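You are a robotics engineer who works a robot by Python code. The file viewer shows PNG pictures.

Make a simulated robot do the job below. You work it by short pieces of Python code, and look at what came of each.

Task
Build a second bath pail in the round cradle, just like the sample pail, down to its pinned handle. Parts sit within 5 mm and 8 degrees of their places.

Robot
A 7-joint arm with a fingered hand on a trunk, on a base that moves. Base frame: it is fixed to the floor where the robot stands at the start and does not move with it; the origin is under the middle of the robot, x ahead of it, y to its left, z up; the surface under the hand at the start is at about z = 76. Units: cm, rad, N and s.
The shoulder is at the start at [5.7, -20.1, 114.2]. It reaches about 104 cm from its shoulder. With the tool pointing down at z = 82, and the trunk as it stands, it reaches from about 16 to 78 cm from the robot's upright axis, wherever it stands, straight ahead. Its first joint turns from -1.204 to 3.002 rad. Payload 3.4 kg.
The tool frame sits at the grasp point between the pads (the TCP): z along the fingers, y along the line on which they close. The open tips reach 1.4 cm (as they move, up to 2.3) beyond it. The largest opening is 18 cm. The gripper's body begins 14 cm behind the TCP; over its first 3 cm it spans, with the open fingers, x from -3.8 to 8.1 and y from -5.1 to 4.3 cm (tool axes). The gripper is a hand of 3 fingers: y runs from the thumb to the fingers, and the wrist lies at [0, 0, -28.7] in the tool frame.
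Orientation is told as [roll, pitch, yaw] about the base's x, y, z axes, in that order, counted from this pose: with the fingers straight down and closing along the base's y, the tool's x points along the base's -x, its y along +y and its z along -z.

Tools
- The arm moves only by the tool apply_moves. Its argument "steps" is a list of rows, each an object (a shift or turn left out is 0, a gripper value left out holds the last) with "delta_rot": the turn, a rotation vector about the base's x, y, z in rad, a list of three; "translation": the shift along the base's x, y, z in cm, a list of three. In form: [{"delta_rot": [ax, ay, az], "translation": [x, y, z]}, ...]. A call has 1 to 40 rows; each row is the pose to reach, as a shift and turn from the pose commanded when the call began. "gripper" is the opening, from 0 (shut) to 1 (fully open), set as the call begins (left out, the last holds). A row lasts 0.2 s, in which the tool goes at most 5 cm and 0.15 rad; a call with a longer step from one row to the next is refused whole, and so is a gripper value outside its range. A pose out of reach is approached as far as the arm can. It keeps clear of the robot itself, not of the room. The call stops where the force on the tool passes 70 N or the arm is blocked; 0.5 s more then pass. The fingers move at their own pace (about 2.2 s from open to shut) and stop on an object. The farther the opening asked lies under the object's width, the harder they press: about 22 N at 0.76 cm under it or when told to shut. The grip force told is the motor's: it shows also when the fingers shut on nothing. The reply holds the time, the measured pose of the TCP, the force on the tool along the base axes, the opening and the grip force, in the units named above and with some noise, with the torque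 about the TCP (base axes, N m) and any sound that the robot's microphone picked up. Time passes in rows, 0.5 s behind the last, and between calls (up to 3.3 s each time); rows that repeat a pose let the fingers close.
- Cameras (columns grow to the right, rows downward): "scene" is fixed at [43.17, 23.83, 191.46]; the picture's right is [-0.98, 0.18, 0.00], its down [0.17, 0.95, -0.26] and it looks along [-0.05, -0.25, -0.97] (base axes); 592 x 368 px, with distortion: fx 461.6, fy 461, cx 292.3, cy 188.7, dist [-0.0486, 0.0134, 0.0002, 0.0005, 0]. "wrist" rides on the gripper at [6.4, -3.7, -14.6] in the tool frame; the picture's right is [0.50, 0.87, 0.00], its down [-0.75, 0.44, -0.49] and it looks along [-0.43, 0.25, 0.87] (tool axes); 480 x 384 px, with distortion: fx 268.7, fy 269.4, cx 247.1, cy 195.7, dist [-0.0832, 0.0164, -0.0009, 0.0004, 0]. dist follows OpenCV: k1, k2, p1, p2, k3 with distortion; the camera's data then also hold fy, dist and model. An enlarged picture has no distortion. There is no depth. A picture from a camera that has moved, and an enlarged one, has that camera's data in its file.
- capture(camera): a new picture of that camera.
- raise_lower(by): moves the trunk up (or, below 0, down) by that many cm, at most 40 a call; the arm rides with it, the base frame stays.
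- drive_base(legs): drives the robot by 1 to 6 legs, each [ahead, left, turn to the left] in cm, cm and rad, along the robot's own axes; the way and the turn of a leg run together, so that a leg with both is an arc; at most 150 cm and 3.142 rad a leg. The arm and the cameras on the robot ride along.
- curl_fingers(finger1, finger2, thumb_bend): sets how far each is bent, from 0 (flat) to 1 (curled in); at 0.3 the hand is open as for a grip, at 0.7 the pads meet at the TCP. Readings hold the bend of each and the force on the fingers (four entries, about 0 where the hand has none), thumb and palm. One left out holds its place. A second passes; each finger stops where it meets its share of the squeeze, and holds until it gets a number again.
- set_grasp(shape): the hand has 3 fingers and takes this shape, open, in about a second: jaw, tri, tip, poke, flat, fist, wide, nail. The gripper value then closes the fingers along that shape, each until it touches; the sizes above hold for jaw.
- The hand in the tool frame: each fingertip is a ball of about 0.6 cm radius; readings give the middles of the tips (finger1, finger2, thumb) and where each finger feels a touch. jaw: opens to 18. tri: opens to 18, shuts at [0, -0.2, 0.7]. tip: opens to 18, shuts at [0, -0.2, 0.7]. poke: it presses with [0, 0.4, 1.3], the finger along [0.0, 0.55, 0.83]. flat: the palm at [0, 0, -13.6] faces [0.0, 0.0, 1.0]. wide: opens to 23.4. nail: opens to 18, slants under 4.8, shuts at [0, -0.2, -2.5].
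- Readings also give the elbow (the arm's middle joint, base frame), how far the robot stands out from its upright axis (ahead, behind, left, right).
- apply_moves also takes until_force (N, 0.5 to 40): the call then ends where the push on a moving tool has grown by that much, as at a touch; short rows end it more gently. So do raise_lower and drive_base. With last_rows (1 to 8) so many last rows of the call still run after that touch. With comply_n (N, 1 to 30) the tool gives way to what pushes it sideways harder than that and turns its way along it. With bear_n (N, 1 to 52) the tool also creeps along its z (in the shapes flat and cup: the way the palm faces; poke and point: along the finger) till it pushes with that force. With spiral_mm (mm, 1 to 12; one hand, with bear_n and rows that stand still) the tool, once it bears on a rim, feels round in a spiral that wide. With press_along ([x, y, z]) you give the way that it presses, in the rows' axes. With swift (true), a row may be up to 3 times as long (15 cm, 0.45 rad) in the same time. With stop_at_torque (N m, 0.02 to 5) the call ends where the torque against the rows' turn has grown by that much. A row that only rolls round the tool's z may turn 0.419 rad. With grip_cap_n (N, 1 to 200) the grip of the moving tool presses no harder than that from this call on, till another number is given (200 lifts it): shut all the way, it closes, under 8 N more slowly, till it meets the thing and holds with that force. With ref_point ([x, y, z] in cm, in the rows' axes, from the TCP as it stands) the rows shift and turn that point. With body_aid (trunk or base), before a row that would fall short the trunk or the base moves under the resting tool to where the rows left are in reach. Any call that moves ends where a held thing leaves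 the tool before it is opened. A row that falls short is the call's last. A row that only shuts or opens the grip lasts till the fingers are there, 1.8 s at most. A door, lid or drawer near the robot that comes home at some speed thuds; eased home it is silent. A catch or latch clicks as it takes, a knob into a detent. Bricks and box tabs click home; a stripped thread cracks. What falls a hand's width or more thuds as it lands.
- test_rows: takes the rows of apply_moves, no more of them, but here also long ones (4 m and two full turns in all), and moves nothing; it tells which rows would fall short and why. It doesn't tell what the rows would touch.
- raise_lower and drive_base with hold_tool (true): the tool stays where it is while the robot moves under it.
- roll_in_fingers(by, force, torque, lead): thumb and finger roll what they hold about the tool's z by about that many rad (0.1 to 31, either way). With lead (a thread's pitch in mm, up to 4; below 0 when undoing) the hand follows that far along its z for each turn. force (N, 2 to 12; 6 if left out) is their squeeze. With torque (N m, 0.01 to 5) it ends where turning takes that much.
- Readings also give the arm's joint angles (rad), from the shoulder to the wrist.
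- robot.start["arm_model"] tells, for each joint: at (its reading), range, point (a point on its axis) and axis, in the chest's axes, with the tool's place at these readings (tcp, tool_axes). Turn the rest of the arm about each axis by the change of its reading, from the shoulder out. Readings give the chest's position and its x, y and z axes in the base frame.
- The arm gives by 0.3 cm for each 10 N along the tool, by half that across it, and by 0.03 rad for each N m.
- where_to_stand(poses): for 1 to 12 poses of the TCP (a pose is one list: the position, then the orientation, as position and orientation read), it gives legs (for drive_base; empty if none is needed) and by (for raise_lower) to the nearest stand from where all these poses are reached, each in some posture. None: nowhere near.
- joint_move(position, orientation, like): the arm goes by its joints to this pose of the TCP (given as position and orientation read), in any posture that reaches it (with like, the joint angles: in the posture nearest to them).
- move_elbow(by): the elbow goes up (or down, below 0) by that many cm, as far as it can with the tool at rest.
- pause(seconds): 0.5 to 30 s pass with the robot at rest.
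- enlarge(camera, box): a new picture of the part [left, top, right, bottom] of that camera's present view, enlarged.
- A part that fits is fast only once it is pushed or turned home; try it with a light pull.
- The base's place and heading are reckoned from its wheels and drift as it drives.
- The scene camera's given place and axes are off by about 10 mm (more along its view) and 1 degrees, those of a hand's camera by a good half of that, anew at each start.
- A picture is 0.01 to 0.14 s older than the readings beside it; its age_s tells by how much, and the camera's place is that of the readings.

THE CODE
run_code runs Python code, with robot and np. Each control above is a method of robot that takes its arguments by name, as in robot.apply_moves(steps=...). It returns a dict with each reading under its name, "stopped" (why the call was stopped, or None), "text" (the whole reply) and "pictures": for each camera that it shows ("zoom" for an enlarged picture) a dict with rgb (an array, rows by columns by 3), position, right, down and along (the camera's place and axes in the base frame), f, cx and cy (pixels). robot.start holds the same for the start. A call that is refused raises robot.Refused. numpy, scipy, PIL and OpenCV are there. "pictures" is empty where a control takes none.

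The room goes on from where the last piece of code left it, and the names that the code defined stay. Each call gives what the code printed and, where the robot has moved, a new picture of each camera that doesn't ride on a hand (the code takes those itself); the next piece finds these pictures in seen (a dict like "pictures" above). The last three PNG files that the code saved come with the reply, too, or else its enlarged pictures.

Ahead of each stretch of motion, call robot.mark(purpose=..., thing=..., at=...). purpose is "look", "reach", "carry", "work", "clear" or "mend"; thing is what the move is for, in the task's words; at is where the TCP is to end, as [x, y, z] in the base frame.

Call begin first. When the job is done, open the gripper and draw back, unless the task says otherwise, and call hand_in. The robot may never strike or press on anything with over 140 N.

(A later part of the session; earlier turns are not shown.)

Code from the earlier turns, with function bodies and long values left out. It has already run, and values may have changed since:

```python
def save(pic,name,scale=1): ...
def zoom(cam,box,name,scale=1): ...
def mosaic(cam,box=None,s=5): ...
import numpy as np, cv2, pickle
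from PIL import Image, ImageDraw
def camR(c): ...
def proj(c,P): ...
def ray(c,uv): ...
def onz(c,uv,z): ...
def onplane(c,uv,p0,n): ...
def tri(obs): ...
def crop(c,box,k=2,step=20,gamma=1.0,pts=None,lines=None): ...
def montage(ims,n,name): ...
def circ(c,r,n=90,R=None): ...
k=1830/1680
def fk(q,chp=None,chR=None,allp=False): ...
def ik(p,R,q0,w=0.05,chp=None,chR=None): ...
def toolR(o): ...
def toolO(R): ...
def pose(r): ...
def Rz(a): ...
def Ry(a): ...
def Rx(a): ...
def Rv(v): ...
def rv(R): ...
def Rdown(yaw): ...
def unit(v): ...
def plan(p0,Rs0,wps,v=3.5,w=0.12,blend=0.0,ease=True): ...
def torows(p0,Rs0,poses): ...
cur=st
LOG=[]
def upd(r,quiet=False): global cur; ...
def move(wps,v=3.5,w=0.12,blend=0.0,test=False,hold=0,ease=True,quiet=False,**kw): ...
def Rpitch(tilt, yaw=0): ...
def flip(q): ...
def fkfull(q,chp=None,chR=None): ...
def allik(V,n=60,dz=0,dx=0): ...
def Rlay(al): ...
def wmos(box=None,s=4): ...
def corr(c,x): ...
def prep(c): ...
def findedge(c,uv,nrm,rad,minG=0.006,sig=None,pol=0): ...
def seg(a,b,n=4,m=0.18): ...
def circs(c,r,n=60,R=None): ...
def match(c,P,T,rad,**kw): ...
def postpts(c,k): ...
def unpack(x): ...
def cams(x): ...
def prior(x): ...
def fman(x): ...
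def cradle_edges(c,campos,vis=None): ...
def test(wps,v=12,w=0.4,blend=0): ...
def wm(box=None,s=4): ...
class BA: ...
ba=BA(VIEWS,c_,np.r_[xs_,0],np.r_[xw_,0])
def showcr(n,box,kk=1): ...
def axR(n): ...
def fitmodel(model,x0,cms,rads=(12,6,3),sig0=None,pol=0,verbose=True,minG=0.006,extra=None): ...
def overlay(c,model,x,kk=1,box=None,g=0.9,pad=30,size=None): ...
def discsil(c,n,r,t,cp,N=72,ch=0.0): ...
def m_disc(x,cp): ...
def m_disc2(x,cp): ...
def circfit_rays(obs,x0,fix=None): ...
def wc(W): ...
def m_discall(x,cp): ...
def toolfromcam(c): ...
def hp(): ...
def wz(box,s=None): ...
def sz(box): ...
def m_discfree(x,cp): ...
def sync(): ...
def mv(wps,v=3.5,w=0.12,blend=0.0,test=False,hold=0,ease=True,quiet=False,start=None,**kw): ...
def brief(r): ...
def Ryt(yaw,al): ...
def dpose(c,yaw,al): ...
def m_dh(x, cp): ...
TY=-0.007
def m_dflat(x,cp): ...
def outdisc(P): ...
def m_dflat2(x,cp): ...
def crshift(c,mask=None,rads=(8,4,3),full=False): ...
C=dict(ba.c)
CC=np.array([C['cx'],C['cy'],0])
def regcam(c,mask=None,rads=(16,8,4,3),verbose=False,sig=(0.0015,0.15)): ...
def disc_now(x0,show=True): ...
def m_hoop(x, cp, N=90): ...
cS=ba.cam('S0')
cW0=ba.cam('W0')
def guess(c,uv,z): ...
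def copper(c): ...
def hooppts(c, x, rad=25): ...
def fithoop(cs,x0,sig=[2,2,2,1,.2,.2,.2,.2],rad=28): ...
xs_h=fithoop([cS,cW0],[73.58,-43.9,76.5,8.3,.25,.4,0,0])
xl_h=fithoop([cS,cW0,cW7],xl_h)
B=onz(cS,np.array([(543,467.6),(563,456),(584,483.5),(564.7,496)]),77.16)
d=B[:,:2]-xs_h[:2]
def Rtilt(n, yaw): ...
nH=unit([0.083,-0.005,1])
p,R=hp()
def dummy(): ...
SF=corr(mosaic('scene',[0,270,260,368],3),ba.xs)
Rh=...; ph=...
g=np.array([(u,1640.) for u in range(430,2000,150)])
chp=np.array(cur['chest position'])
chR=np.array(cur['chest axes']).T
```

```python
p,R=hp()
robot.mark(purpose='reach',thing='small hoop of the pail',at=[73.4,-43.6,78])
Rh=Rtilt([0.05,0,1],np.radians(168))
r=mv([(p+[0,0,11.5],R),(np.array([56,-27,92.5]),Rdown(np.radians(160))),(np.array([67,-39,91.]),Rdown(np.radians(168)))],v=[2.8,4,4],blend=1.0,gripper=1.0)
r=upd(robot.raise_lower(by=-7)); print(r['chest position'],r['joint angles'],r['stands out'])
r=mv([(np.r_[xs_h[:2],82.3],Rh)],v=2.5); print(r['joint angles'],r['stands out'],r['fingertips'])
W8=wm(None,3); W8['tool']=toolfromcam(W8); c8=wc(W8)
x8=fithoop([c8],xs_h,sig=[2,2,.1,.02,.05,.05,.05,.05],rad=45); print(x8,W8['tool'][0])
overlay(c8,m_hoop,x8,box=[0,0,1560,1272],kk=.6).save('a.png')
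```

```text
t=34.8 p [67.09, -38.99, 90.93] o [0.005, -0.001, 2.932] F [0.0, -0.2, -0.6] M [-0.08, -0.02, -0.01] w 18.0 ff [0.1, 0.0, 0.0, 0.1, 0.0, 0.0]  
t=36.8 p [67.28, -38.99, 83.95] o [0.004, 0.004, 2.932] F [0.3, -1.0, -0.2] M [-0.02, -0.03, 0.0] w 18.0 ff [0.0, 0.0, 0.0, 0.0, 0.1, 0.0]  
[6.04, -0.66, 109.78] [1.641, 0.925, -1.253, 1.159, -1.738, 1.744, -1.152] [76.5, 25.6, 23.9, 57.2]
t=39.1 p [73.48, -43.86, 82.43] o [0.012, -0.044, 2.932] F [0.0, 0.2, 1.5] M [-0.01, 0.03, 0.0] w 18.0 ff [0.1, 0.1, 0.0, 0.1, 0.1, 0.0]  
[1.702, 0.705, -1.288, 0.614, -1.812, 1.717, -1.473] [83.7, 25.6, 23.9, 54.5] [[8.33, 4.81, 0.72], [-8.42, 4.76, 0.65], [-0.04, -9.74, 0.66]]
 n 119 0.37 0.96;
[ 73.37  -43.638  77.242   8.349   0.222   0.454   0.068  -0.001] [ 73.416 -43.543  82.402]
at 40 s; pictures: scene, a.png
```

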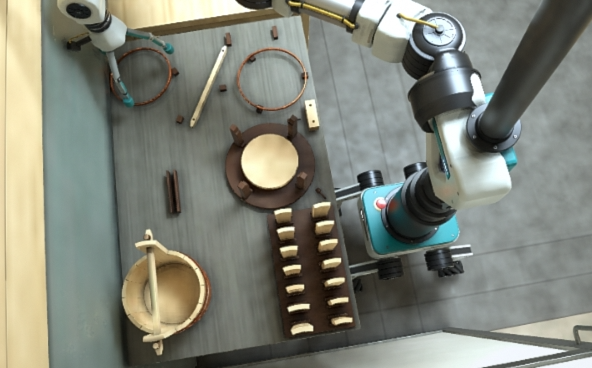

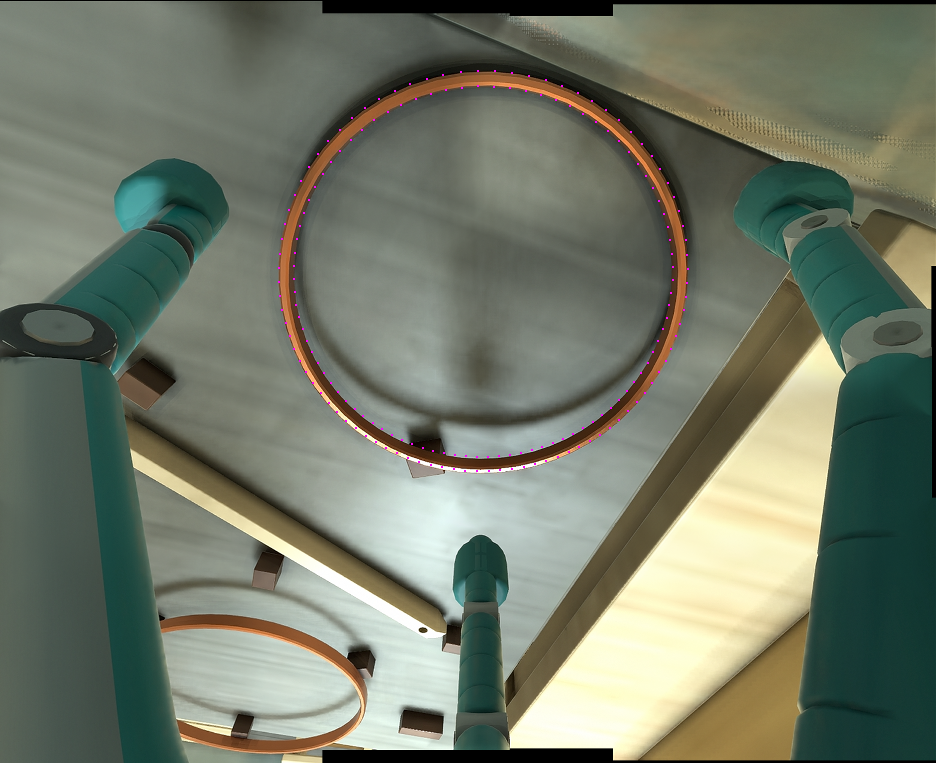

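```python
p,R=hp()
Rh=Rtilt([0.045,0,1],np.radians(168))
G=(np.array([73.37,-43.64,77.2])-Rh[:,2]*0.7,Rh); print(G[0])
r=mv([G],v=1.5,until_force=None) if False else mv([G],v=1.5)
print(r['stands out'])
r=upd(robot.apply_moves(steps=[{}],gripper=0.85,grip_cap_n=12)); print(r['fingertips'])
dummy()
```

```text
[ 73.401 -43.64   77.899]
t=41.1 p [73.52, -43.92, 77.84] o [0.014, -0.045, 2.931] F [0.5, 0.1, -1.0] M [0.01, 0.02, 0.0] w 18.0 ff [0.0, 0.1, 0.2, 0.1, 0.0, 0.1]  
[83.8, 25.6, 23.9, 54.6]
t=42.3 p [73.53, -43.9, 77.89] o [0.014, -0.045, 2.931] F [0.05, -0.24, 0.48] M [-0.01, -0.03, -0.01] w 17.03 ff [9.6, 10.6, 0.0, 0.0, 10.3, 0.1]  
    touch [[7.28, 4.19, 0.67], [-7.37, 4.25, 0.59], [0.0, -8.45, 0.29]]
[[7.58, 4.45, 0.92], [-7.71, 4.48, 0.69], [-0.01, -8.87, 0.79]]
at 42 s; pictures: scene, z.png
```

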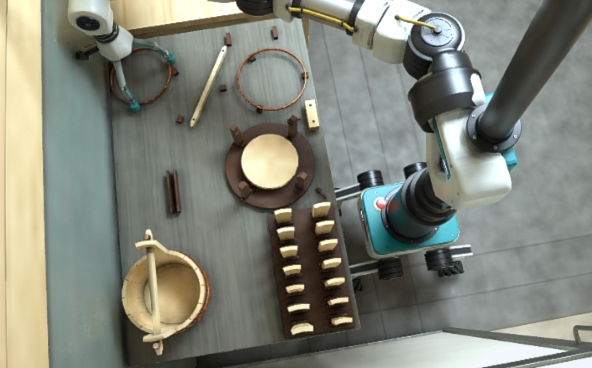

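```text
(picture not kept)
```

```python
p,R=hp()
robot.mark(purpose='carry',thing='small hoop of the pail',at=[42.75,-12.7,79.9])
r=mv([(p+[-0.1,0,2.5],R),(np.array([67.5,-39.5,83.5]),Rdown(np.radians(165)))],v=[1.5,2.5],blend=0.8)
ok=min(r['finger forces'][0],r['finger forces'][1],r['finger forces'][4])>4
if ok:
    r=upd(robot.raise_lower(by=8))
    r=mv([(CC+[0,0,90.2],Rdown(np.radians(150)))],v=3.5); print(r['fingertips'])
    W9=wm(None,3); W9['tool']=toolfromcam(W9); c9=regcam(wc(W9),outdisc,verbose=True)
    p,R=W9['tool']
    x9=fithoop([c9],np.r_[p+R[:,2]*0.65,8.349,.222,.454,0,0],sig=[2,2,1,.01,.03,.03,.05,.05],rad=50); print(x9,x9[:2]-CC[:2],p)
    overlay(c9,m_hoop,x9,box=[200,0,1400,1100],kk=.7).save('a.png')
```

```text
t=44.9 p [67.62, -39.83, 83.57] o [-0.001, 0.002, 2.876] F [0.2, -0.7, -0.5] M [0.02, 0.02, 0.04] w 17.06 ff [9.9, 11.3, 0.0, 0.0, 11.1, 0.0]  
    touch [[7.28, 4.36, 0.72], [-7.51, 4.23, 0.67], [0.01, -8.48, 0.31]]
t=47.0 p [67.67, -39.58, 91.56] o [-0.007, 0.006, 2.88] F [-0.4, -0.1, -0.6] M [0.02, 0.0, 0.04] w 17.06 ff [10.0, 10.9, 0.0, 0.0, 11.1, 0.1]  
    touch [[7.35, 4.22, 0.64], [-7.37, 4.35, 0.58], [0.04, -8.46, 0.33]]
t=51.0 p [42.84, -12.71, 90.39] o [0.01, -0.003, 2.616] F [0.0, 0.2, -0.7] M [-0.01, -0.03, 0.02] w 17.05 ff [9.3, 11.0, 0.1, 0.0, 10.6, 0.0]  
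    touch [[7.33, 4.33, 0.65], [-7.41, 4.31, 0.59], [0.01, -8.51, 0.28]]
[[7.63, 4.51, 0.88], [-7.6, 4.45, 0.82], [-0.01, -8.87, 0.79]]
reg n 233 med 0.49 shift [0.012 0.073 0.047] [-0.001 -0.     0.   ]
 n 38 0.27 6.66;
[ 42.676 -12.687  89.49    8.349   0.236   0.46    0.071  -0.024] [-0.079  0.036] [ 42.6   -12.732  90.325]
at 51 s; pictures: scene, a.png
```

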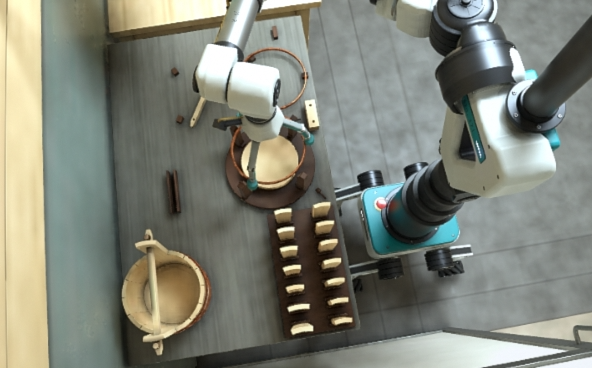

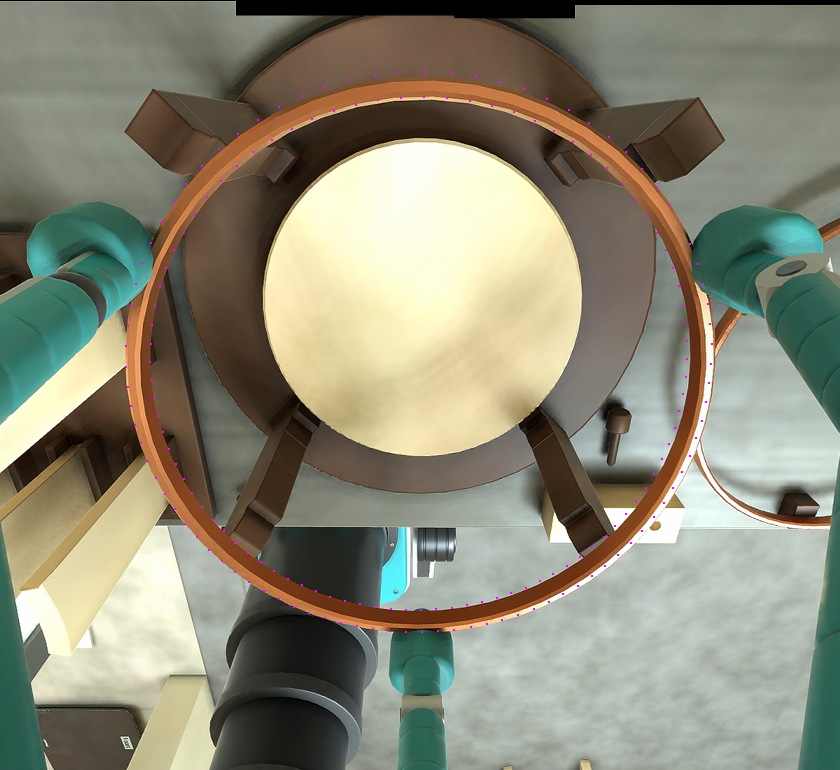

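```python
S9=corr(mosaic('scene',[220,105,320,205],6),ba.xs)
x0=np.r_[p+R[:,2]*0.65,8.349,.222,.454,0,0]
xa=fitmodel(m_hoop,x0,[c9],(14,8,5,3),sig0=[2,2,1,.05,.05,.05,.05,.05]); print(xa,xa[:2]-CC[:2])
xb=fitmodel(m_hoop,xa,[c9,S9],(5,3,3),sig0=[2,2,1,.1,.05,.05,.05,.05]); print(xb,xb[:2]-CC[:2])
montage([overlay(c9,m_hoop,xb,size=700),overlay(S9,m_hoop,xb,size=600)],2,'a.png')
```

```text
n 159 med 0.27;
[ 42.576 -12.687  89.504   8.353   0.237   0.314   0.047  -0.012] [-0.179  0.037]
  n 161 med 0.33;  n 136 med 0.77;
[ 42.62  -12.691  89.617   8.298   0.237   0.312   0.045  -0.013] [-0.135  0.033]
at 51 s; pictures: a.png
```

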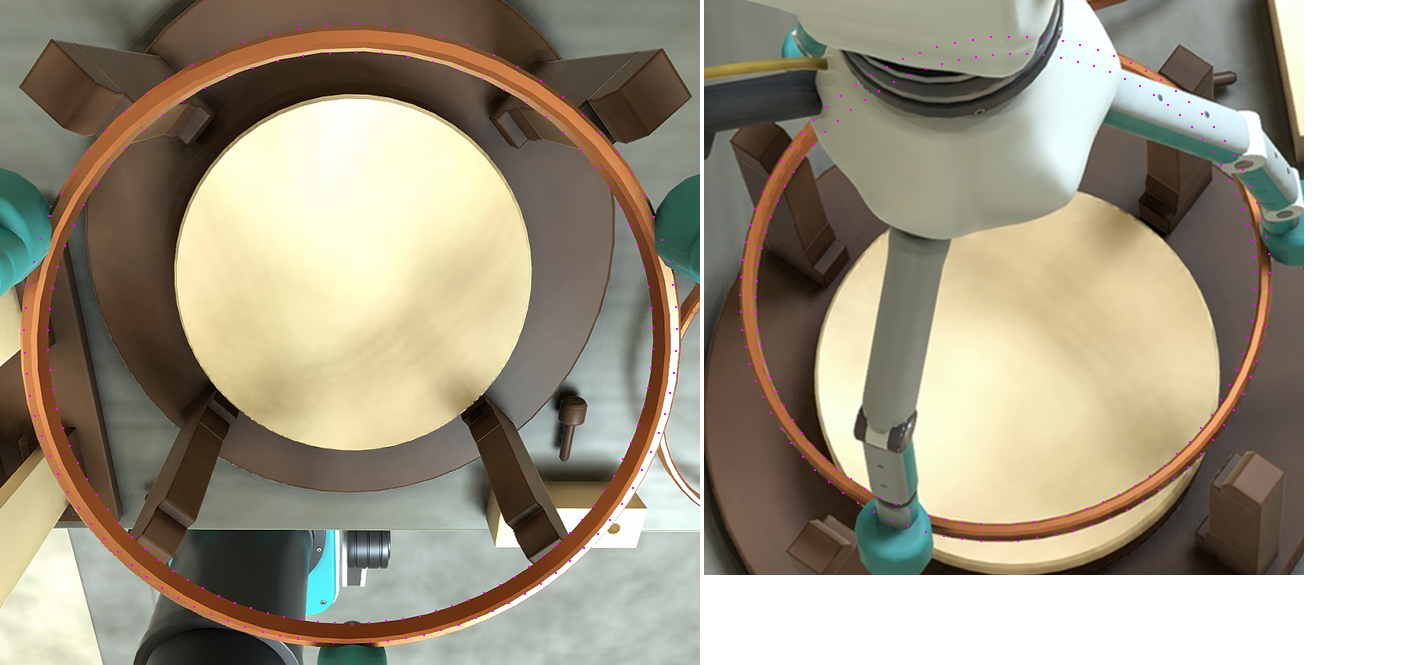

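```python
def m_hoop2(x,cp,N=120):
    # cx,cy,zc,Rmid,a,b,tx,ty,cr,cz,shear
    R=axR([x[6],x[7],1]); a,T=circs(x[:3],x[3],N,R); er=(a-x[:3])/x[3]; ez=R[:,2]
    v=cp-a; n=np.cross(T,v); n/=np.linalg.norm(n,axis=1,keepdims=True); nr=(n*er).sum(1); nz=n@ez
    A,B,cr,cz,sh=x[4],x[5],x[8],x[9],x[10]
    V=np.array([(A,B-cz),(A-cr,B),(-A+cr,B),(-A,B-cz),(-A,-B+cz),(-A+cr,-B),(A-cr,-B),(A,-B+cz)]); V[:,0]+=sh*V[:,1]
    sc=nr[:,None]*V[None,:,0]+nz[:,None]*V[None,:,1]; out=[]
    for i in (sc.argmax(1),sc.argmin(1)): out.append(a+er*V[i,0][:,None]+ez*V[i,1][:,None])
    return np.vstack(out),np.vstack([T,T]),np.ones(2*N,bool)
sg=[2,2,1,.02,.1,.1,.05,.05,.1,.1,.1]
y8=fitmodel(m_hoop2,np.r_[x8[:3],8.33,.23,.45,.07,0,.12,.15,0],[copper(c8)],(8,5,3,3),sig0=sg); print(y8)
y9=fitmodel(m_hoop2,np.r_[xb[:3],y8[3:6],.03,-.01,y8[8:]],[c9],(8,5,3,3),sig0=[2,2,1,.01,.02,.02,.05,.05,.02,.02,.03]); print(y9,y9[:2]-CC[:2])
montage([overlay(c8,m_hoop2,y8,box=[440,90,800,450],kk=1.9),overlay(c9,m_hoop2,y9,box=[360,640,860,920],kk=1.6)],2,'a.png')
```

```text
n 225 med 0.26;
[ 73.416 -43.657  77.286   8.33    0.205   0.459   0.095  -0.005   0.12    0.141  -0.008]
  n 229 med 0.21;
[ 42.581 -12.691  89.661   8.33    0.205   0.469   0.044  -0.013   0.116   0.133  -0.006] [-0.174  0.033]
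at 51 s; pictures: a.png
```

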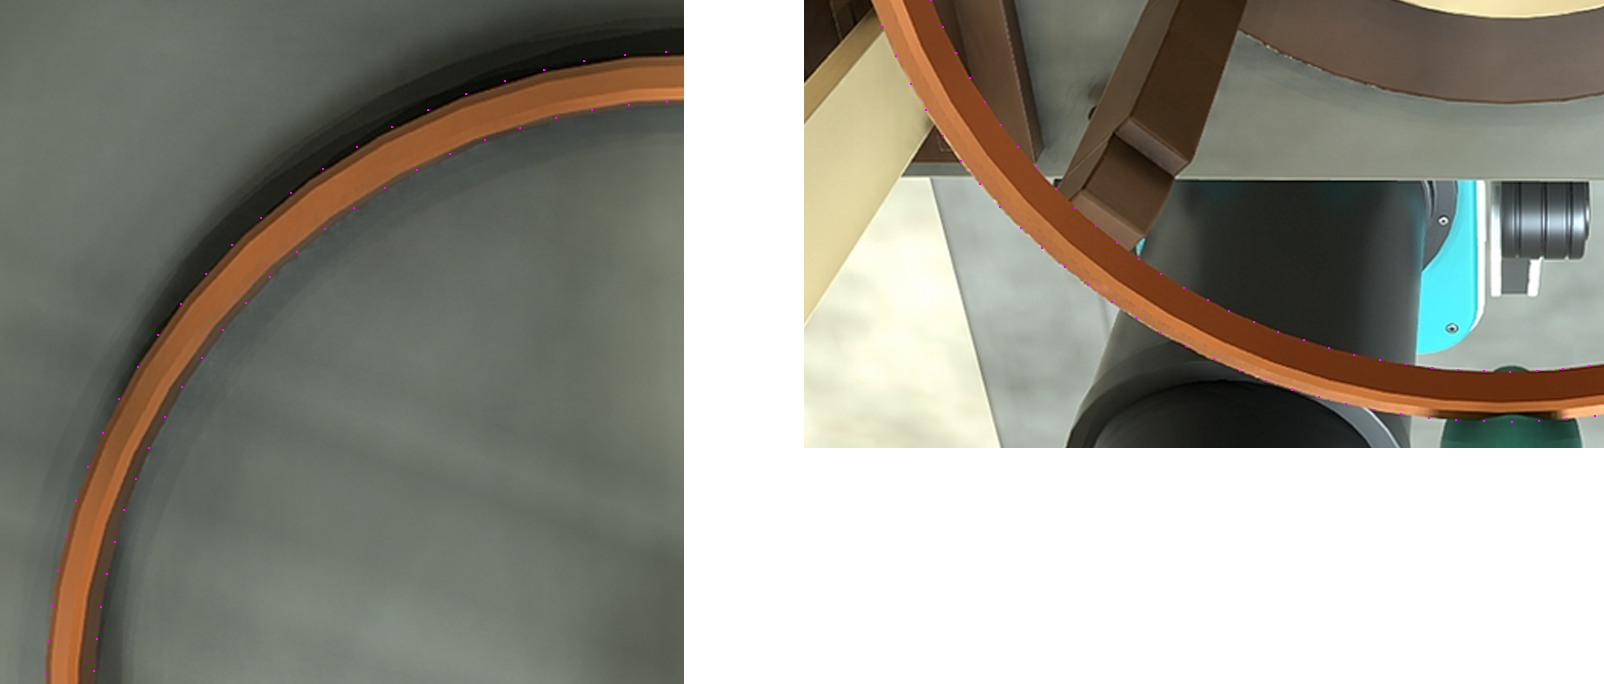

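```python
def carry_pose(tool,cen,nrm,cen_t,nrm_t=(0,0,1.)):
    p,R=tool; nrm=unit(nrm); ax=np.cross(nrm,nrm_t); dR=Rv(ax*np.arcsin(min(1,np.linalg.norm(ax)))/max(np.linalg.norm(ax),1e-9))
    return (np.asarray(cen_t)+dR@(p-cen),dR@R)
tool=W9['tool']; cen=np.r_[(y9[:2]+xb[:2])/2,y9[2]]; n9=[y9[6],y9[7],1]
A=carry_pose(tool,cen,n9,CC+[0,0,88.2]); Bp=carry_pose(tool,cen,n9,CC+[0,0,C['z1']+0.46-0.25])
r=mv([A,Bp],v=[0.7,0.7],start=tool,ease=False,until_force=3)
print(hp()[0]-Bp[0])
W10=wm(None,3); W10['tool']=toolfromcam(W10); c10=regcam(wc(W10),outdisc,verbose=True)
y10=fitmodel(m_hoop2,np.r_[CC[:2],79.2,y9[3:6],0,0,y9[8:]],[c10],(12,8,5,3),sig0=[2,2,1,.01,.01,.01,.05,.05,.01,.01,.01]); print(y10,y10[:2]-CC[:2])
overlay(c10,m_hoop2,y10,size=800,pad=100).save('a.png')
```

```text
t=56.6 p [42.92, -12.91, 79.84] o [-0.006, 0.037, 2.615] F [-0.3, -0.5, 1.3] M [-0.05, 0.01, -0.04] w 17.04 ff [9.4, 11.0, 0.0, 0.1, 10.6, 0.1] STOP: stopped in row 16: the force on the tool changed by as much as was asked; the commanded pose now lies on the row's line, as far along as the tool got
    touch [[7.34, 4.22, 0.66], [-7.41, 4.33, 0.56], [-0.03, -8.34, 0.28]]
    stopped in row 16 the force on the tool changed by as much as was asked; the commanded pose now lies on the row's line, as far along as the tool got
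[-0.01  -0.015  0.199]
reg n 204 med 0.58 shift [0.024 0.021 0.108] [-0.    -0.001 -0.   ]
  n 224 med 0.42;
[ 42.763 -12.809  79.181   8.331   0.204   0.46    0.009   0.      0.124   0.135  -0.008] [ 0.008 -0.086]
at 57 s; pictures: scene, a.png
```

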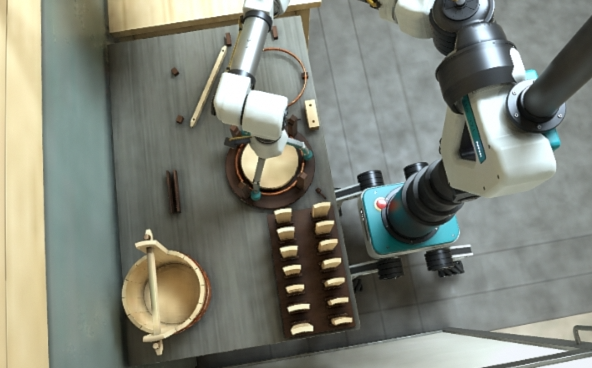

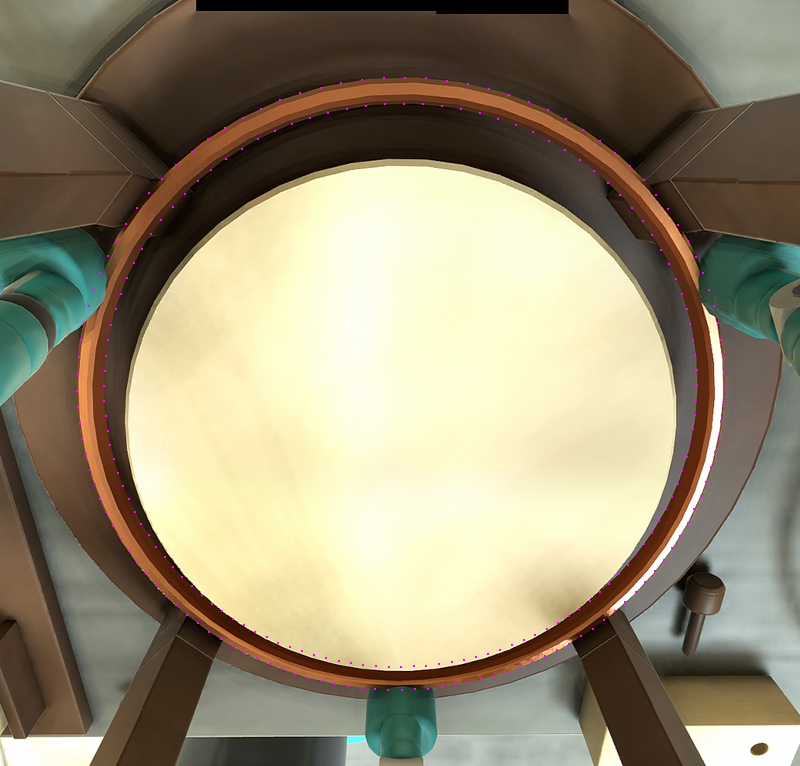

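```python
robot.mark(purpose='clear',thing='small hoop of the pail',at=[42.7,-12.7,91])
r=upd(robot.set_grasp(shape='wide')); print(r['fingertips'])
p,R=hp()
robot.mark(purpose='reach',thing='large hoop of the pail',at=[38.56,-36.26,78])
B=onz(cS,np.array([(943,362),(1240,460),(988,645)])*k,77.16); d=B[:,:2]-xl_h[:2]; print(np.degrees(np.arctan2(d[:,1],d[:,0])))
wps=[(p+[0,0,11.5],Rdown(np.radians(150))),(np.array([39.5,-31,91.5]),Rdown(np.radians(128))),(np.array([38.56,-36.26,90]),Rdown(np.radians(120))),(np.array([38.56,-36.26,82.5]),Rdown(np.radians(120)))]
if mv(wps,v=[2.8,3.5,3.5,2.8],blend=0.8,test=True):
    r=mv(wps,v=[2.8,3.5,3.5,2.8],blend=0.8,gripper=0.86); print(r['fingertips'],r['joint angles'])
    W11=wm(None,3); W11['tool']=toolfromcam(W11); c11=wc(W11)
    y11=fitmodel(m_hoop2,np.r_[xl_h[:2],77.62,9.0,y9[4:6],0,0,y9[8:]],[copper(c11)],(20,10,5,3),sig0=[2,2,.05,.2,.01,.01,.01,.01,.01,.01,.01]); print(y11,W11['tool'][0])
    overlay(c11,m_hoop2,y11,box=[0,0,1560,1272],kk=.55).save('a.png')
```

```text
t=57.5 p [42.93, -12.89, 79.79] o [-0.008, 0.037, 2.615] F [-0.1, -1.0, 0.1] M [0.03, -0.01, 0.0] w 23.41 ff [0.0, 0.1, 0.1, 0.1, 0.0, 0.0]  
[[10.69, 6.17, -0.87], [-10.71, 6.19, -0.95], [0.03, -12.42, -0.84]]
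[ -60.387 -179.599   58.825]
15 every row is in reach
t=61.0 p [38.73, -36.27, 82.61] o [0.003, 0.003, 2.102] F [-0.4, 0.7, 0.5] M [0.01, -0.01, -0.03] w 20.12 ff [0.1, 0.0, 0.0, 0.1, 0.0, 0.0]  
[[9.24, 5.43, 0.03], [-9.23, 5.38, 0.03], [-0.03, -10.71, 0.11]] [1.18, 1.475, -1.225, 2.066, -1.681, 1.482, 0.059]
  n 226 med 0.26;
[ 38.584 -36.022  77.624   9.096   0.194   0.478   0.001  -0.001   0.116   0.125  -0.01 ] [ 38.68  -36.052  82.66 ]
at 61 s; pictures: scene, a.png
```

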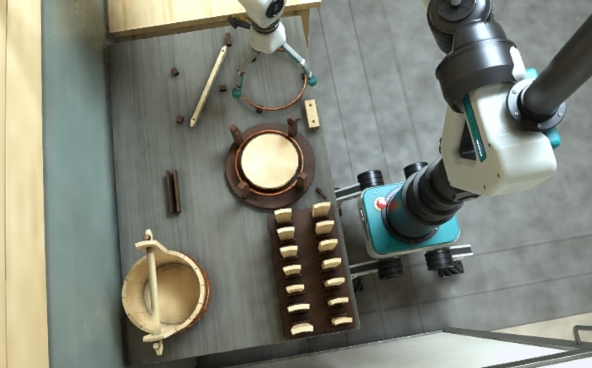

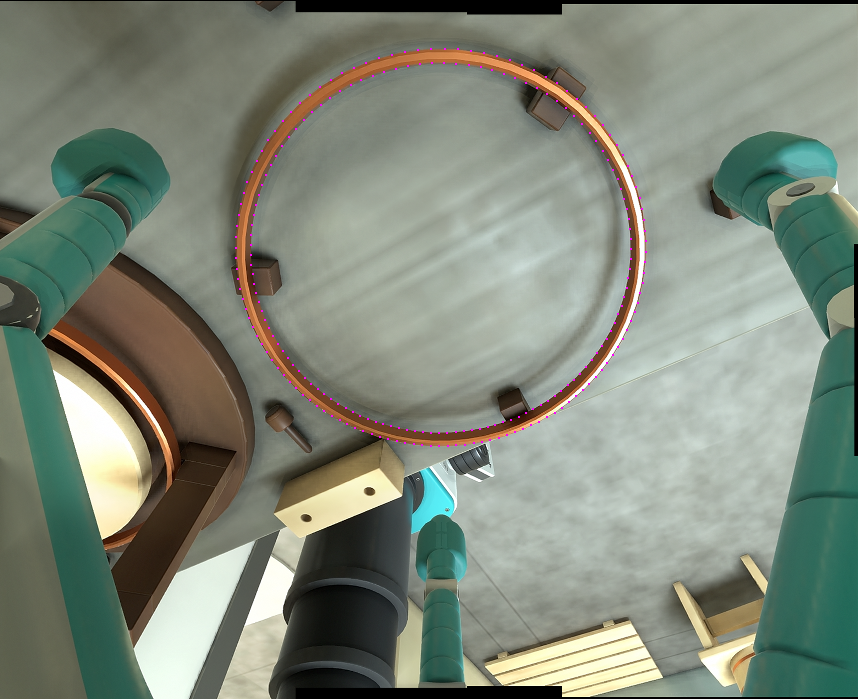

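```python
G=(np.r_[y11[:2],78.45],Rdown(np.radians(120)))
r=mv([G],v=1.8)
r=upd(robot.apply_moves(steps=[{}],gripper=0.72,grip_cap_n=12)); print(r['fingertips'])
if all(t is not None for t in r.get('touch',[None])):
    robot.mark(purpose='carry',thing='large hoop of the pail',at=[42.75,-12.7,87.3])
    r=upd(robot.raise_lower(by=12.5)); print(r['chest position'])
    r=mv([(CC+[0,0,90.2],Rdown(np.radians(120)))],v=3.5); print(r['fingertips'],r['joint angles'])
    W12=wm(None,3); W12['tool']=toolfromcam(W12); c12=regcam(wc(W12),outdisc,verbose=True)
    p,R=W12['tool']
    y12=fitmodel(m_hoop2,np.r_[p+R[:,2]*0.7,9.02,y9[4:6],0,0,y9[8:]],[c12],(20,10,5,3),sig0=[2,2,.5,.02,.01,.01,.05,.05,.01,.01,.01]); print(y12,y12[:2]-CC[:2],p)
    overlay(c12,m_hoop2,y12,size=750,pad=100).save('a.png')
```

```text
t=62.1 p [38.66, -36.38, 78.47] o [0.005, 0.002, 2.093] F [0.2, 0.1, 0.4] M [-0.01, 0.0, 0.02] w 20.12 ff [0.0, 0.0, 0.1, 0.1, 0.1, 0.1]  
t=63.7 p [38.65, -36.39, 78.49] o [0.004, 0.002, 2.093] F [-0.17, -0.25, 0.38] M [-0.02, 0.01, 0.02] w 17.58 ff [10.6, 10.8, 0.1, 0.0, 10.7, 0.1]  
    touch [[7.81, 4.59, 0.37], [-8.0, 4.64, 0.32], [-0.03, -9.17, 0.18]]
[[8.27, 4.68, 0.64], [-8.44, 4.82, 0.77], [0.03, -9.63, 0.59]]
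t=65.8 p [38.72, -36.36, 90.73] o [-0.002, 0.004, 2.094] F [0.2, 0.0, -0.5] M [-0.01, 0.04, 0.02] w 17.59 ff [11.5, 11.1, 0.1, 0.1, 11.1, 0.0]  
    touch [[7.84, 4.66, 0.48], [-8.07, 4.56, 0.24], [-0.05, -9.25, 0.33]]
[0.59, -0.83, 130.06]
t=67.9 p [42.71, -13.06, 90.22] o [0.01, 0.001, 2.093] F [0.5, 1.0, -1.0] M [0.01, 0.03, -0.02] w 17.62 ff [11.6, 11.3, 0.0, 0.1, 11.2, 0.1]  
    touch [[7.76, 4.63, 0.34], [-7.97, 4.62, 0.29], [0.01, -9.09, 0.32]]
[[8.17, 4.85, 0.75], [-8.3, 4.82, 0.7], [-0.01, -9.57, 0.72]] [0.92, 0.742, -1.019, 1.936, -1.998, 1.799, 0.489]
reg n 219 med 0.47 shift [-0.097 -0.01   0.111] [-0.001  0.     0.001]
  n 230 med 0.25;
[ 42.474 -12.788  89.421   9.018   0.167   0.497   0.009   0.006   0.116   0.105  -0.021] [-0.28  -0.065] [ 42.674 -12.868  90.086]
at 68 s; pictures: scene, a.png
```

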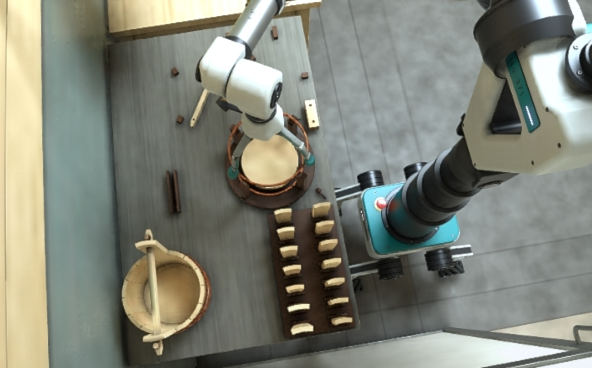

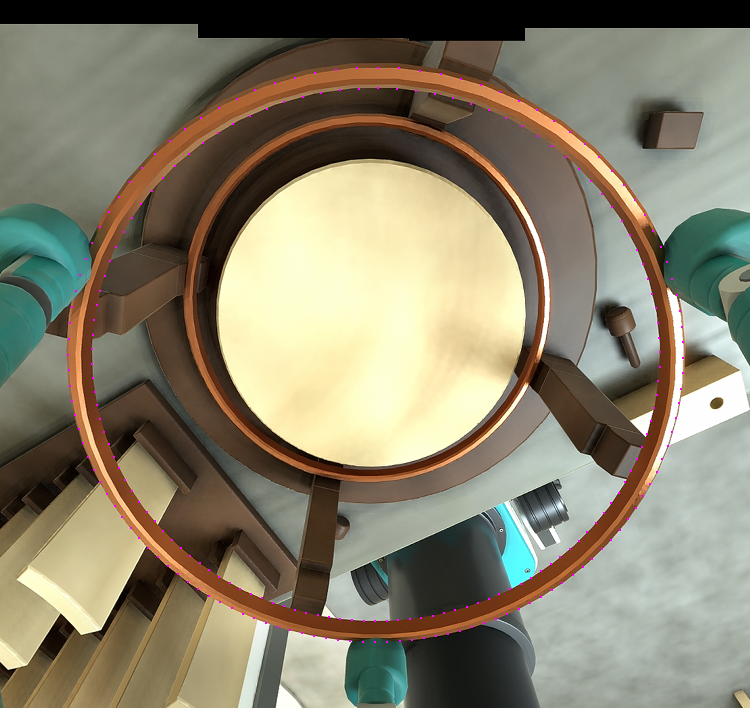

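```python
tool=W12['tool']; cen=y12[:3]; n12=[y12[6],y12[7],1]
A=carry_pose(tool,cen,n12,CC+[0,0,88.3]); Bp=carry_pose(tool,cen,n12,CC+[0,0,C['z3']+0.47-0.25])
r=mv([A,Bp],v=[0.6,0.45],start=tool,ease=False,until_force=2.5)
print(hp()[0]-Bp[0])
W13=wm(None,3); W13['tool']=toolfromcam(W13); c13=regcam(wc(W13),outdisc,verbose=True)
y13=fitmodel(m_hoop2,np.r_[CC[:2],86.62,y12[3:6],0,0,y12[8:]],[c13],(12,8,5,3),sig0=[2,2,1,.01,.01,.01,.05,.05,.01,.01,.01]); print(y13,y13[:2]-CC[:2])
overlay(c13,m_hoop2,y13,size=700,pad=100).save('a.png')
```

```text
t=69.8 p [43.08, -12.86, 88.05] o [0.003, 0.004, 2.093] F [0.4, -0.3, -1.2] M [-0.04, -0.01, 0.0] w 17.52 ff [12.1, 11.7, 0.0, 0.0, 11.7, 0.0] STOP: stopped in row 7: the force on the tool changed by as much as was asked; the commanded pose now lies on the row's line, as far along as the tool got
    touch [[7.82, 4.61, 0.37], [-8.05, 4.58, 0.29], [0.02, -9.09, 0.29]]
    stopped in row 7 the force on the tool changed by as much as was asked; the commanded pose now lies on the row's line, as far along as the tool got
[-0.019  0.141  1.032]
reg n 219 med 0.42 shift [-0.023  0.    -0.112] [-0.     0.001  0.   ]
  n 174 med 0.54;
[ 42.766 -12.79   86.646   9.018   0.162   0.498   0.013  -0.029   0.116   0.105  -0.024] [ 0.011 -0.067]
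at 70 s; pictures: scene, a.png
```

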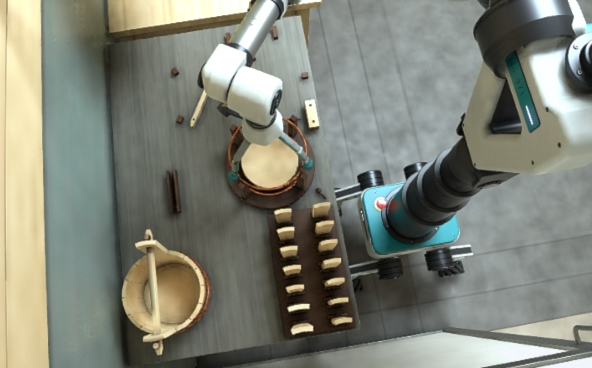

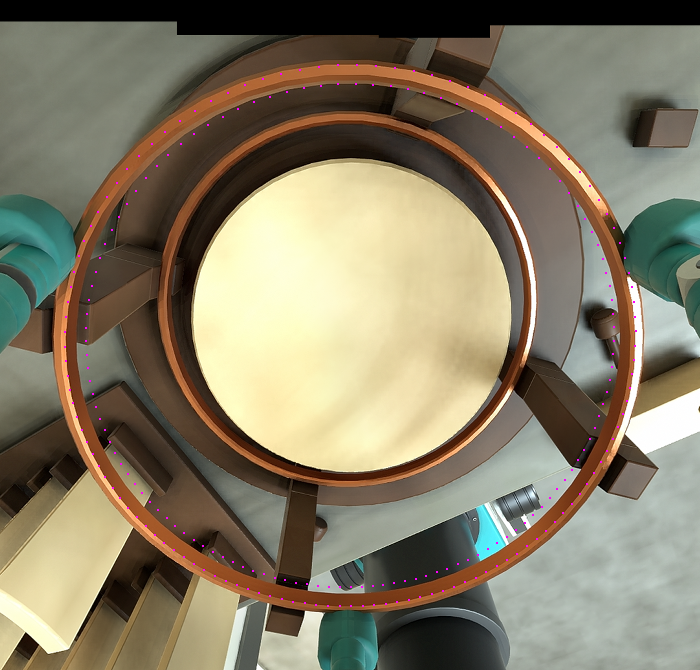

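```python
p,R=W13['tool']
y13=fitmodel(m_hoop2,np.r_[CC[:2],87.3,y12[3:6],0,0,y12[8:]],[c13],(12,8,5,3),sig0=[2,2,1,.01,.01,.01,.05,.05,.01,.01,.01]); print(y13,y13[:2]-CC[:2])
if np.linalg.norm(y13[:2]-CC[:2])<0.4:
    tool=W13['tool']
    Bp=carry_pose(tool,y13[:3],[y13[6],y13[7],1],CC+[0,0,C['z3']+0.47-0.2]); A=carry_pose(tool,y13[:3],[y13[6],y13[7],1],CC+[0,0,y13[2]-0.2])
    r=mv([A,Bp],v=0.25,start=tool,ease=False,until_force=4)
    print(hp()[0]-Bp[0])
    W13=wm(None,3); W13['tool']=toolfromcam(W13); c13=regcam(wc(W13),outdisc,verbose=True)
    y13=fitmodel(m_hoop2,np.r_[CC[:2],86.62,y12[3:6],0,0,y12[8:]],[c13],(12,8,5,3),sig0=[2,2,1,.01,.01,.01,.05,.05,.01,.01,.01]); print(y13,y13[:2]-CC[:2])
overlay(c13,m_hoop2,y13,size=600,pad=100).save('a.png')
```

```text
n 229 med 0.2;
[ 42.78  -12.612  87.184   9.018   0.162   0.504   0.001   0.003   0.116   0.099  -0.023] [0.025 0.111]
t=71.3 p [42.96, -12.89, 87.31] o [-0.004, -0.001, 2.095] F [-0.4, 0.6, 1.9] M [-0.1, -0.08, -0.01] w 17.62 ff [11.1, 11.4, 0.0, 0.0, 11.4, 0.1]  
    touch [[7.8, 4.61, 0.36], [-8.04, 4.56, 0.39], [-0.03, -9.09, 0.34]]
[-0.13  -0.005 -0.027]
reg n 211 med 0.44 shift [ 0.053  0.013 -0.006] [-0.001 -0.001 -0.   ]
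  n 229 med 0.2;
[ 42.741 -12.654  86.523   9.018   0.163   0.504  -0.      0.001   0.116   0.099  -0.023] [-0.014  0.07 ]
at 71 s; pictures: scene, a.png
```

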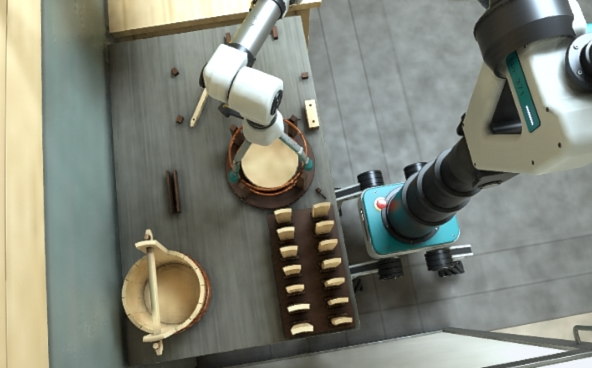

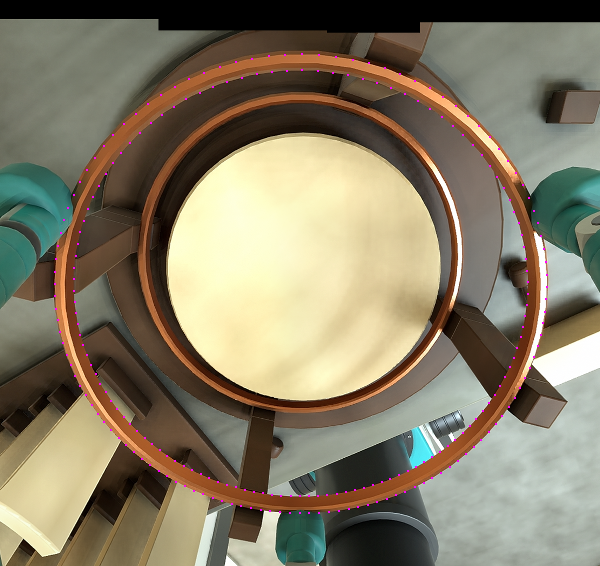

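```python
lib4='''
def stave_geo(sh,L):
    """sh: Ro0,gamma,t,gap,flat. own frame: x tangential, y outward, z along; origin = mid thickness at the top"""
    Ro,ga,t,gap,fl=sh; cg,sg=np.cos(ga),np.sin(ga)
    def pt(s,u,o):
        s,u=np.broadcast_arrays(np.asarray(s,float),np.asarray(u,float))
        r=Ro+s*sg-(1-o)*t*cg; th=u*(np.pi/14-gap/2/r)
        rr=r*np.cos(th); h=s*cg+(1-o)*t*sg*(1-fl)
        dr=rr-(Ro+L*sg-0.5*t*cg); dh=h-(L*cg+0.5*t*sg*(1-fl))
        return np.stack([r*np.sin(th),dr*cg-dh*sg,dr*sg+dh*cg],-1)
    return pt
def stave_tris(pt,L):
    u=np.linspace(-1,1,5); T=[]
    def quad(a,b,c,d): T.extend([[a,b,c],[a,c,d]])
    G={(s,o):pt(s,u,o) for s in(0,L) for o in(0,1)}
    for i in range(4):
        for o in(0,1): quad(G[0,o][i],G[0,o][i+1],G[L,o][i+1],G[L,o][i])
        for s in(0,L): quad(G[s,0][i],G[s,0][i+1],G[s,1][i+1],G[s,1][i])
    for i in(0,4): quad(G[0,0][i],G[0,1][i],G[L,1][i],G[L,0][i])
    return np.array(T)
def stave_edges(pt,L,nl=14):
    P=[];T=[];K=[];N=[]
    def nrm(s,u,o):
        a=pt(s,u+1e-3,o)-pt(s,u,o); b=pt(s+1e-3,u,o)-pt(s,u,o); n=np.cross(b,a); n/=np.linalg.norm(n,axis=-1,keepdims=True); return n*(1 if o else -1), a/np.linalg.norm(a,axis=-1,keepdims=True), b/np.linalg.norm(b,axis=-1,keepdims=True)
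    s=np.linspace(0.04,0.96,nl)*L; uu=np.linspace(-.85,.85,7)
    for o in(0,1):
        for u in(-1,1):
            n,a,b=nrm(s,u+0*s,o); P.append(pt(s,u,o)); T.append(b); K+=[0]*nl; N.append(np.stack([n,a*u],1))
        for ss in(0,L):
            n,a,b=nrm(ss+0*uu,uu,o); P.append(pt(ss,uu,o)); T.append(a); K+=[1 if ss==0 else 2]*7; N.append(np.stack([n,b*(1 if ss else -1)],1))
    for u in(-1,1):
        for ss in(0,L):
            p,t=seg(pt(ss,u,0),pt(ss,u,1),2,.33); P.append(p); T.append(t); K+=[1 if ss==0 else 2]*2
            n,a,b=nrm(np.full(2,ss,float),np.full(2,u,float),1); N.append(np.stack([a*u,b*(1 if ss else -1)],1))
    return np.vstack(P),np.vstack(T),np.array(K),np.vstack(N)
def occluded(P,cp,tris,eps=0.25):
    if len(tris)==0: return np.zeros(len(P),bool)
    d=cp-P; Ln=np.linalg.norm(d,axis=1); d=d/Ln[:,None]
    e1=tris[:,1]-tris[:,0]; e2=tris[:,2]-tris[:,0]
    h=np.cross(d[:,None],e2[None]); a=(h*e1).sum(-1); a=np.where(np.abs(a)<1e-9,1e-9,a)
    s=P[:,None]-tris[None,:,0]; u=(s*h).sum(-1)/a; q=np.cross(s,e1[None]); v=(q*d[:,None]).sum(-1)/a; t=(q*e2).sum(-1)/a
    return ((u>=0)&(v>=0)&(u+v<=1)&(t>eps)&(t<Ln[:,None])).any(1)
def stave_pts(sh,L,p,R,cp,ch=0.0,sil=False):
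    P,T,K,N=stave_edges(stave_geo(sh,L),L)
    P=p+(P-ch*N.sum(1))@R.T; T=T@R.T; N=N@R.T
    v=cp-P; v/=np.linalg.norm(v,axis=1,keepdims=True); f=(N*v[:,None]).sum(-1)
    V=((f[:,0]>0)^(f[:,1]>0)) if sil else (f>0.0).any(1)
    return P,T,V,K
'''
open('lib4.py','w').write(lib4); exec(lib4)
SH=np.array([7.73,0.105,0.82,0.04,0.0]); LS=12.05; LE=21.6
# rack: top-face corner picks in S0 (outer left, outer right), display px
tops={'L1':((1068,1218),(1164,1202)),'L2':((1084,1321),(1181,1305)),'L3':((1100,1426),(1198,1409)),'L4':((1117,1532),(1216,1515)),'L5':((1134,1640),(1233,1623)),'L6':((1141,1752),(1264,1731)),'L7':((1161,1879),(1284,1857)),
'R1':((1282,1183),(1379,1168)),'R2':((1300,1286),(1398,1270)),'R3':((1319,1390),(1417,1373)),'R4':((1338,1495),(1438,1478)),'R5':((1357,1603),(1458,1586)),'R6':((1378,1713),(1479,1696)),'R7':((1398,1824),(1500,1807))}
cS=ba.cam('S0'); ST={}
for n,(a,b) in tops.items():
    L=LE if n in('L6','L7') else LS
    A,B=onz(cS,np.array([a,b])*k,76.6+L); ST[n]=np.r_[(A+B)/2+[0,0.2,0],0,0,0]; print(n,((A+B)/2).round(2),np.linalg.norm(A-B).round(2),end=' | ')
Rrack=Rz(np.pi+TY)
def stR(x): return Rv(x[3:6])@Rrack
def stL(n): return LE if n in('L6','L7') else LS
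def m_rack(n):
    def m(x,cp):
        P,T,V,K=stave_pts(SH,stL(n),x[:3],stR(x),cp); return P,T,V&(P[:,2]>78.8)&VIS[n,tuple(cp)]
    return m
def mkvis(cs):
    global VIS
    tris=np.vstack([ST[n][:3]+stave_tris(stave_geo(SH,stL(n)),stL(n))@stR(ST[n]).T for n in ST]); VIS={}
    for c in cs:
        for n in ST: VIS[n,tuple(c['position'])]=~occluded(stave_pts(SH,stL(n),ST[n][:3],stR(ST[n]),c['position'],ch=-0.03)[0],c['position'],tris)
cs=[ba.cam(n) for n in('S0','W1','W2','W5','W0','W7')]; mkvis(cs)
def showrack(c,box,kk):
    im=crop(c,box,kk,0,1.3); d=ImageDraw.Draw(im)
    for n in ST:
        P,T,V=m_rack(n)(ST[n],c['position'])
        for u in proj(c,P[V]): X,Y=(u-box[:2])*kk; d.point([(X,Y),(X+1,Y),(X,Y+1),(X+1,Y+1)],fill=(255,0,255))
    return im
montage([showrack(cs[0],[1100,1240,1700,2120],0.9),showrack(cs[2],[1100,1020,1740,1690],1.18)],2,'a.png')
```

```text
L1 [41.63  1.81 88.65] 3.92 | L2 [41.66  6.06 88.65] 3.92 | L3 [41.7  10.28 88.65] 3.92 | L4 [41.72 14.47 88.65] 3.92 | L5 [41.76 18.65 88.65] 3.88 | L6 [41.81 22.88 98.2 ] 4.31 | L7 [41.85 27.12 98.2 ] 4.26 | R1 [32.86  1.87 88.65] 3.97 | R2 [32.9   6.13 88.65] 3.98 | R3 [32.93 10.34 88.65] 3.95 | R4 [32.93 14.52 88.65] 3.98 | R5 [32.97 18.73 88.65] 3.98 | R6 [32.97 22.93 88.65] 3.94 | R7 [33.   27.08 88.65] 3.93 |
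at 71 s; pictures: a.png
```

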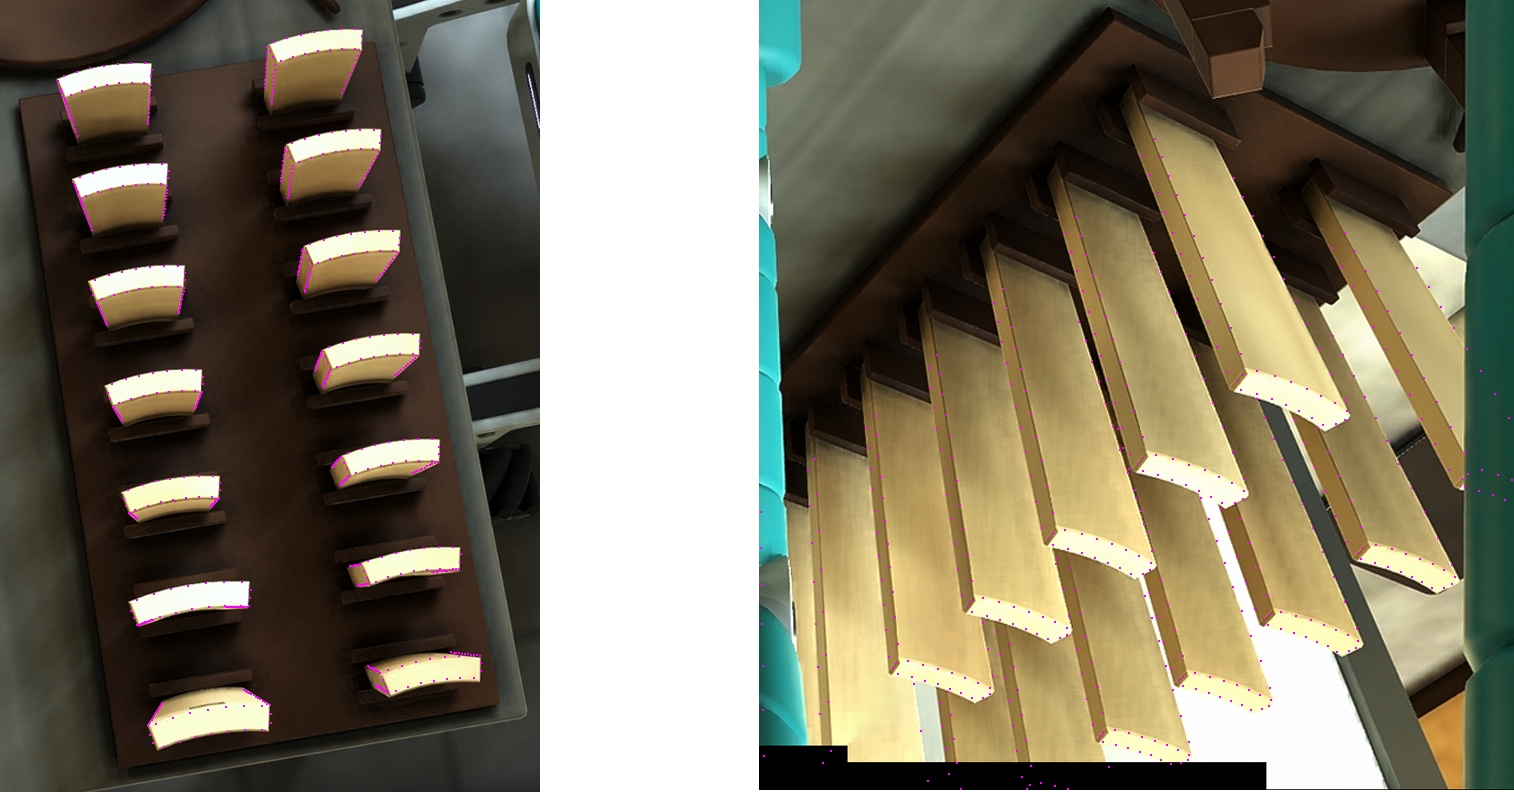

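```python
cs=[ba.cam(n) for n in('S0','W1','W2','W5','W0')]+[c9,c12]
for it,rads in enumerate([(10,6),(5,3)]):
    mkvis(cs)
    for n in ST:
        use=cs if n in('L1','R1','L2','R2') else cs[:4]
        ST[n]=fitmodel(m_rack(n),ST[n],use,rads,sig0=[.3,.3,.1,.05,.02,.02],verbose=False)
for n in ST: print(n,ST[n].round(3))
mkvis(cs)
def m_shape(n):
    def m(x,cp):
        P,T,V,K=stave_pts([7.73,x[6],x[7],x[8],x[9]],LS,x[:3],stR(x),cp); return P,T,V&(P[:,2]>78.8)&VIS[n,tuple(cp)]
    return m
for n in('L1','R1','L2','L3'):
    print(n,fitmodel(m_shape(n),np.r_[ST[n],SH[1:]],cs,(4,3),sig0=[.3,.3,.3,.05,.02,.02,.02,.2,.1,1]))
montage([showrack(cs[0],[1100,1240,1700,2120],0.9),showrack(cs[2],[1100,1020,1740,1690],1.18)],2,'a.png')
```

```text
L1 [41.641  2.049 88.753  0.    -0.    -0.01 ]
L2 [41.684  6.238 88.726  0.015 -0.003 -0.002]
L3 [41.709 10.45  88.738  0.014 -0.002 -0.007]
L4 [41.734 14.661 88.739  0.013 -0.003 -0.01 ]
L5 [41.749 18.872 88.739  0.013 -0.005 -0.01 ]
L6 [41.736 23.147 98.308  0.002 -0.003 -0.003]
L7 [41.847 27.331 98.255 -0.005 -0.    -0.002]
R1 [32.86   2.121 88.754  0.003  0.005 -0.01 ]
R2 [32.883  6.314 88.727  0.008 -0.003 -0.001]
R3 [32.834 10.51  88.704  0.013 -0.011 -0.003]
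R4 [32.863 14.719 88.701  0.014 -0.015 -0.01 ]
R5 [32.898 18.935 88.702  0.009 -0.015 -0.025]
R6 [32.922 23.135 88.711  0.007 -0.02  -0.03 ]
R7 [32.988 27.354 88.579 -0.002 -0.011 -0.   ]
  n 66 med 0.68;  n 54 med 0.36;  n 54 med 0.52;  n 25 med 0.67;  n 42 med 0.23;  n 20 med 0.21;  n 50 med 0.5;
L1 [41.636  2.075 88.71   0.003 -0.003 -0.011  0.07   0.923 -0.089  0.053]
  n 54 med 0.16;  n 6 med 1.79;  n 32 med 0.23;  n 22 med 0.73;  n 28 med 0.65;  n 53 med 0.51;  n 51 med 0.48;
R1 [32.847  2.146 88.722  0.002 -0.    -0.01   0.087  0.928 -0.033  0.638]
  n 54 med 0.2;  n 47 med 0.41;  n 53 med 0.57;  n 25 med 0.56;  n 26 med 0.27;  n 19 med 0.2;  n 31 med 0.39;
L2 [41.694  6.267 88.712  0.005 -0.    -0.003  0.083  0.895 -0.063 -0.496]
  n 53 med 0.19;  n 46 med 0.74;  n 51 med 0.41;  n 29 med 0.4;  n 14 med 0.21;  n 6 med 0.77;  n 4 med 0.35;
L3 [41.716 10.453 88.708  0.007 -0.002 -0.003  0.083  0.856 -0.057 -1.043]
at 71 s; pictures: a.png
```

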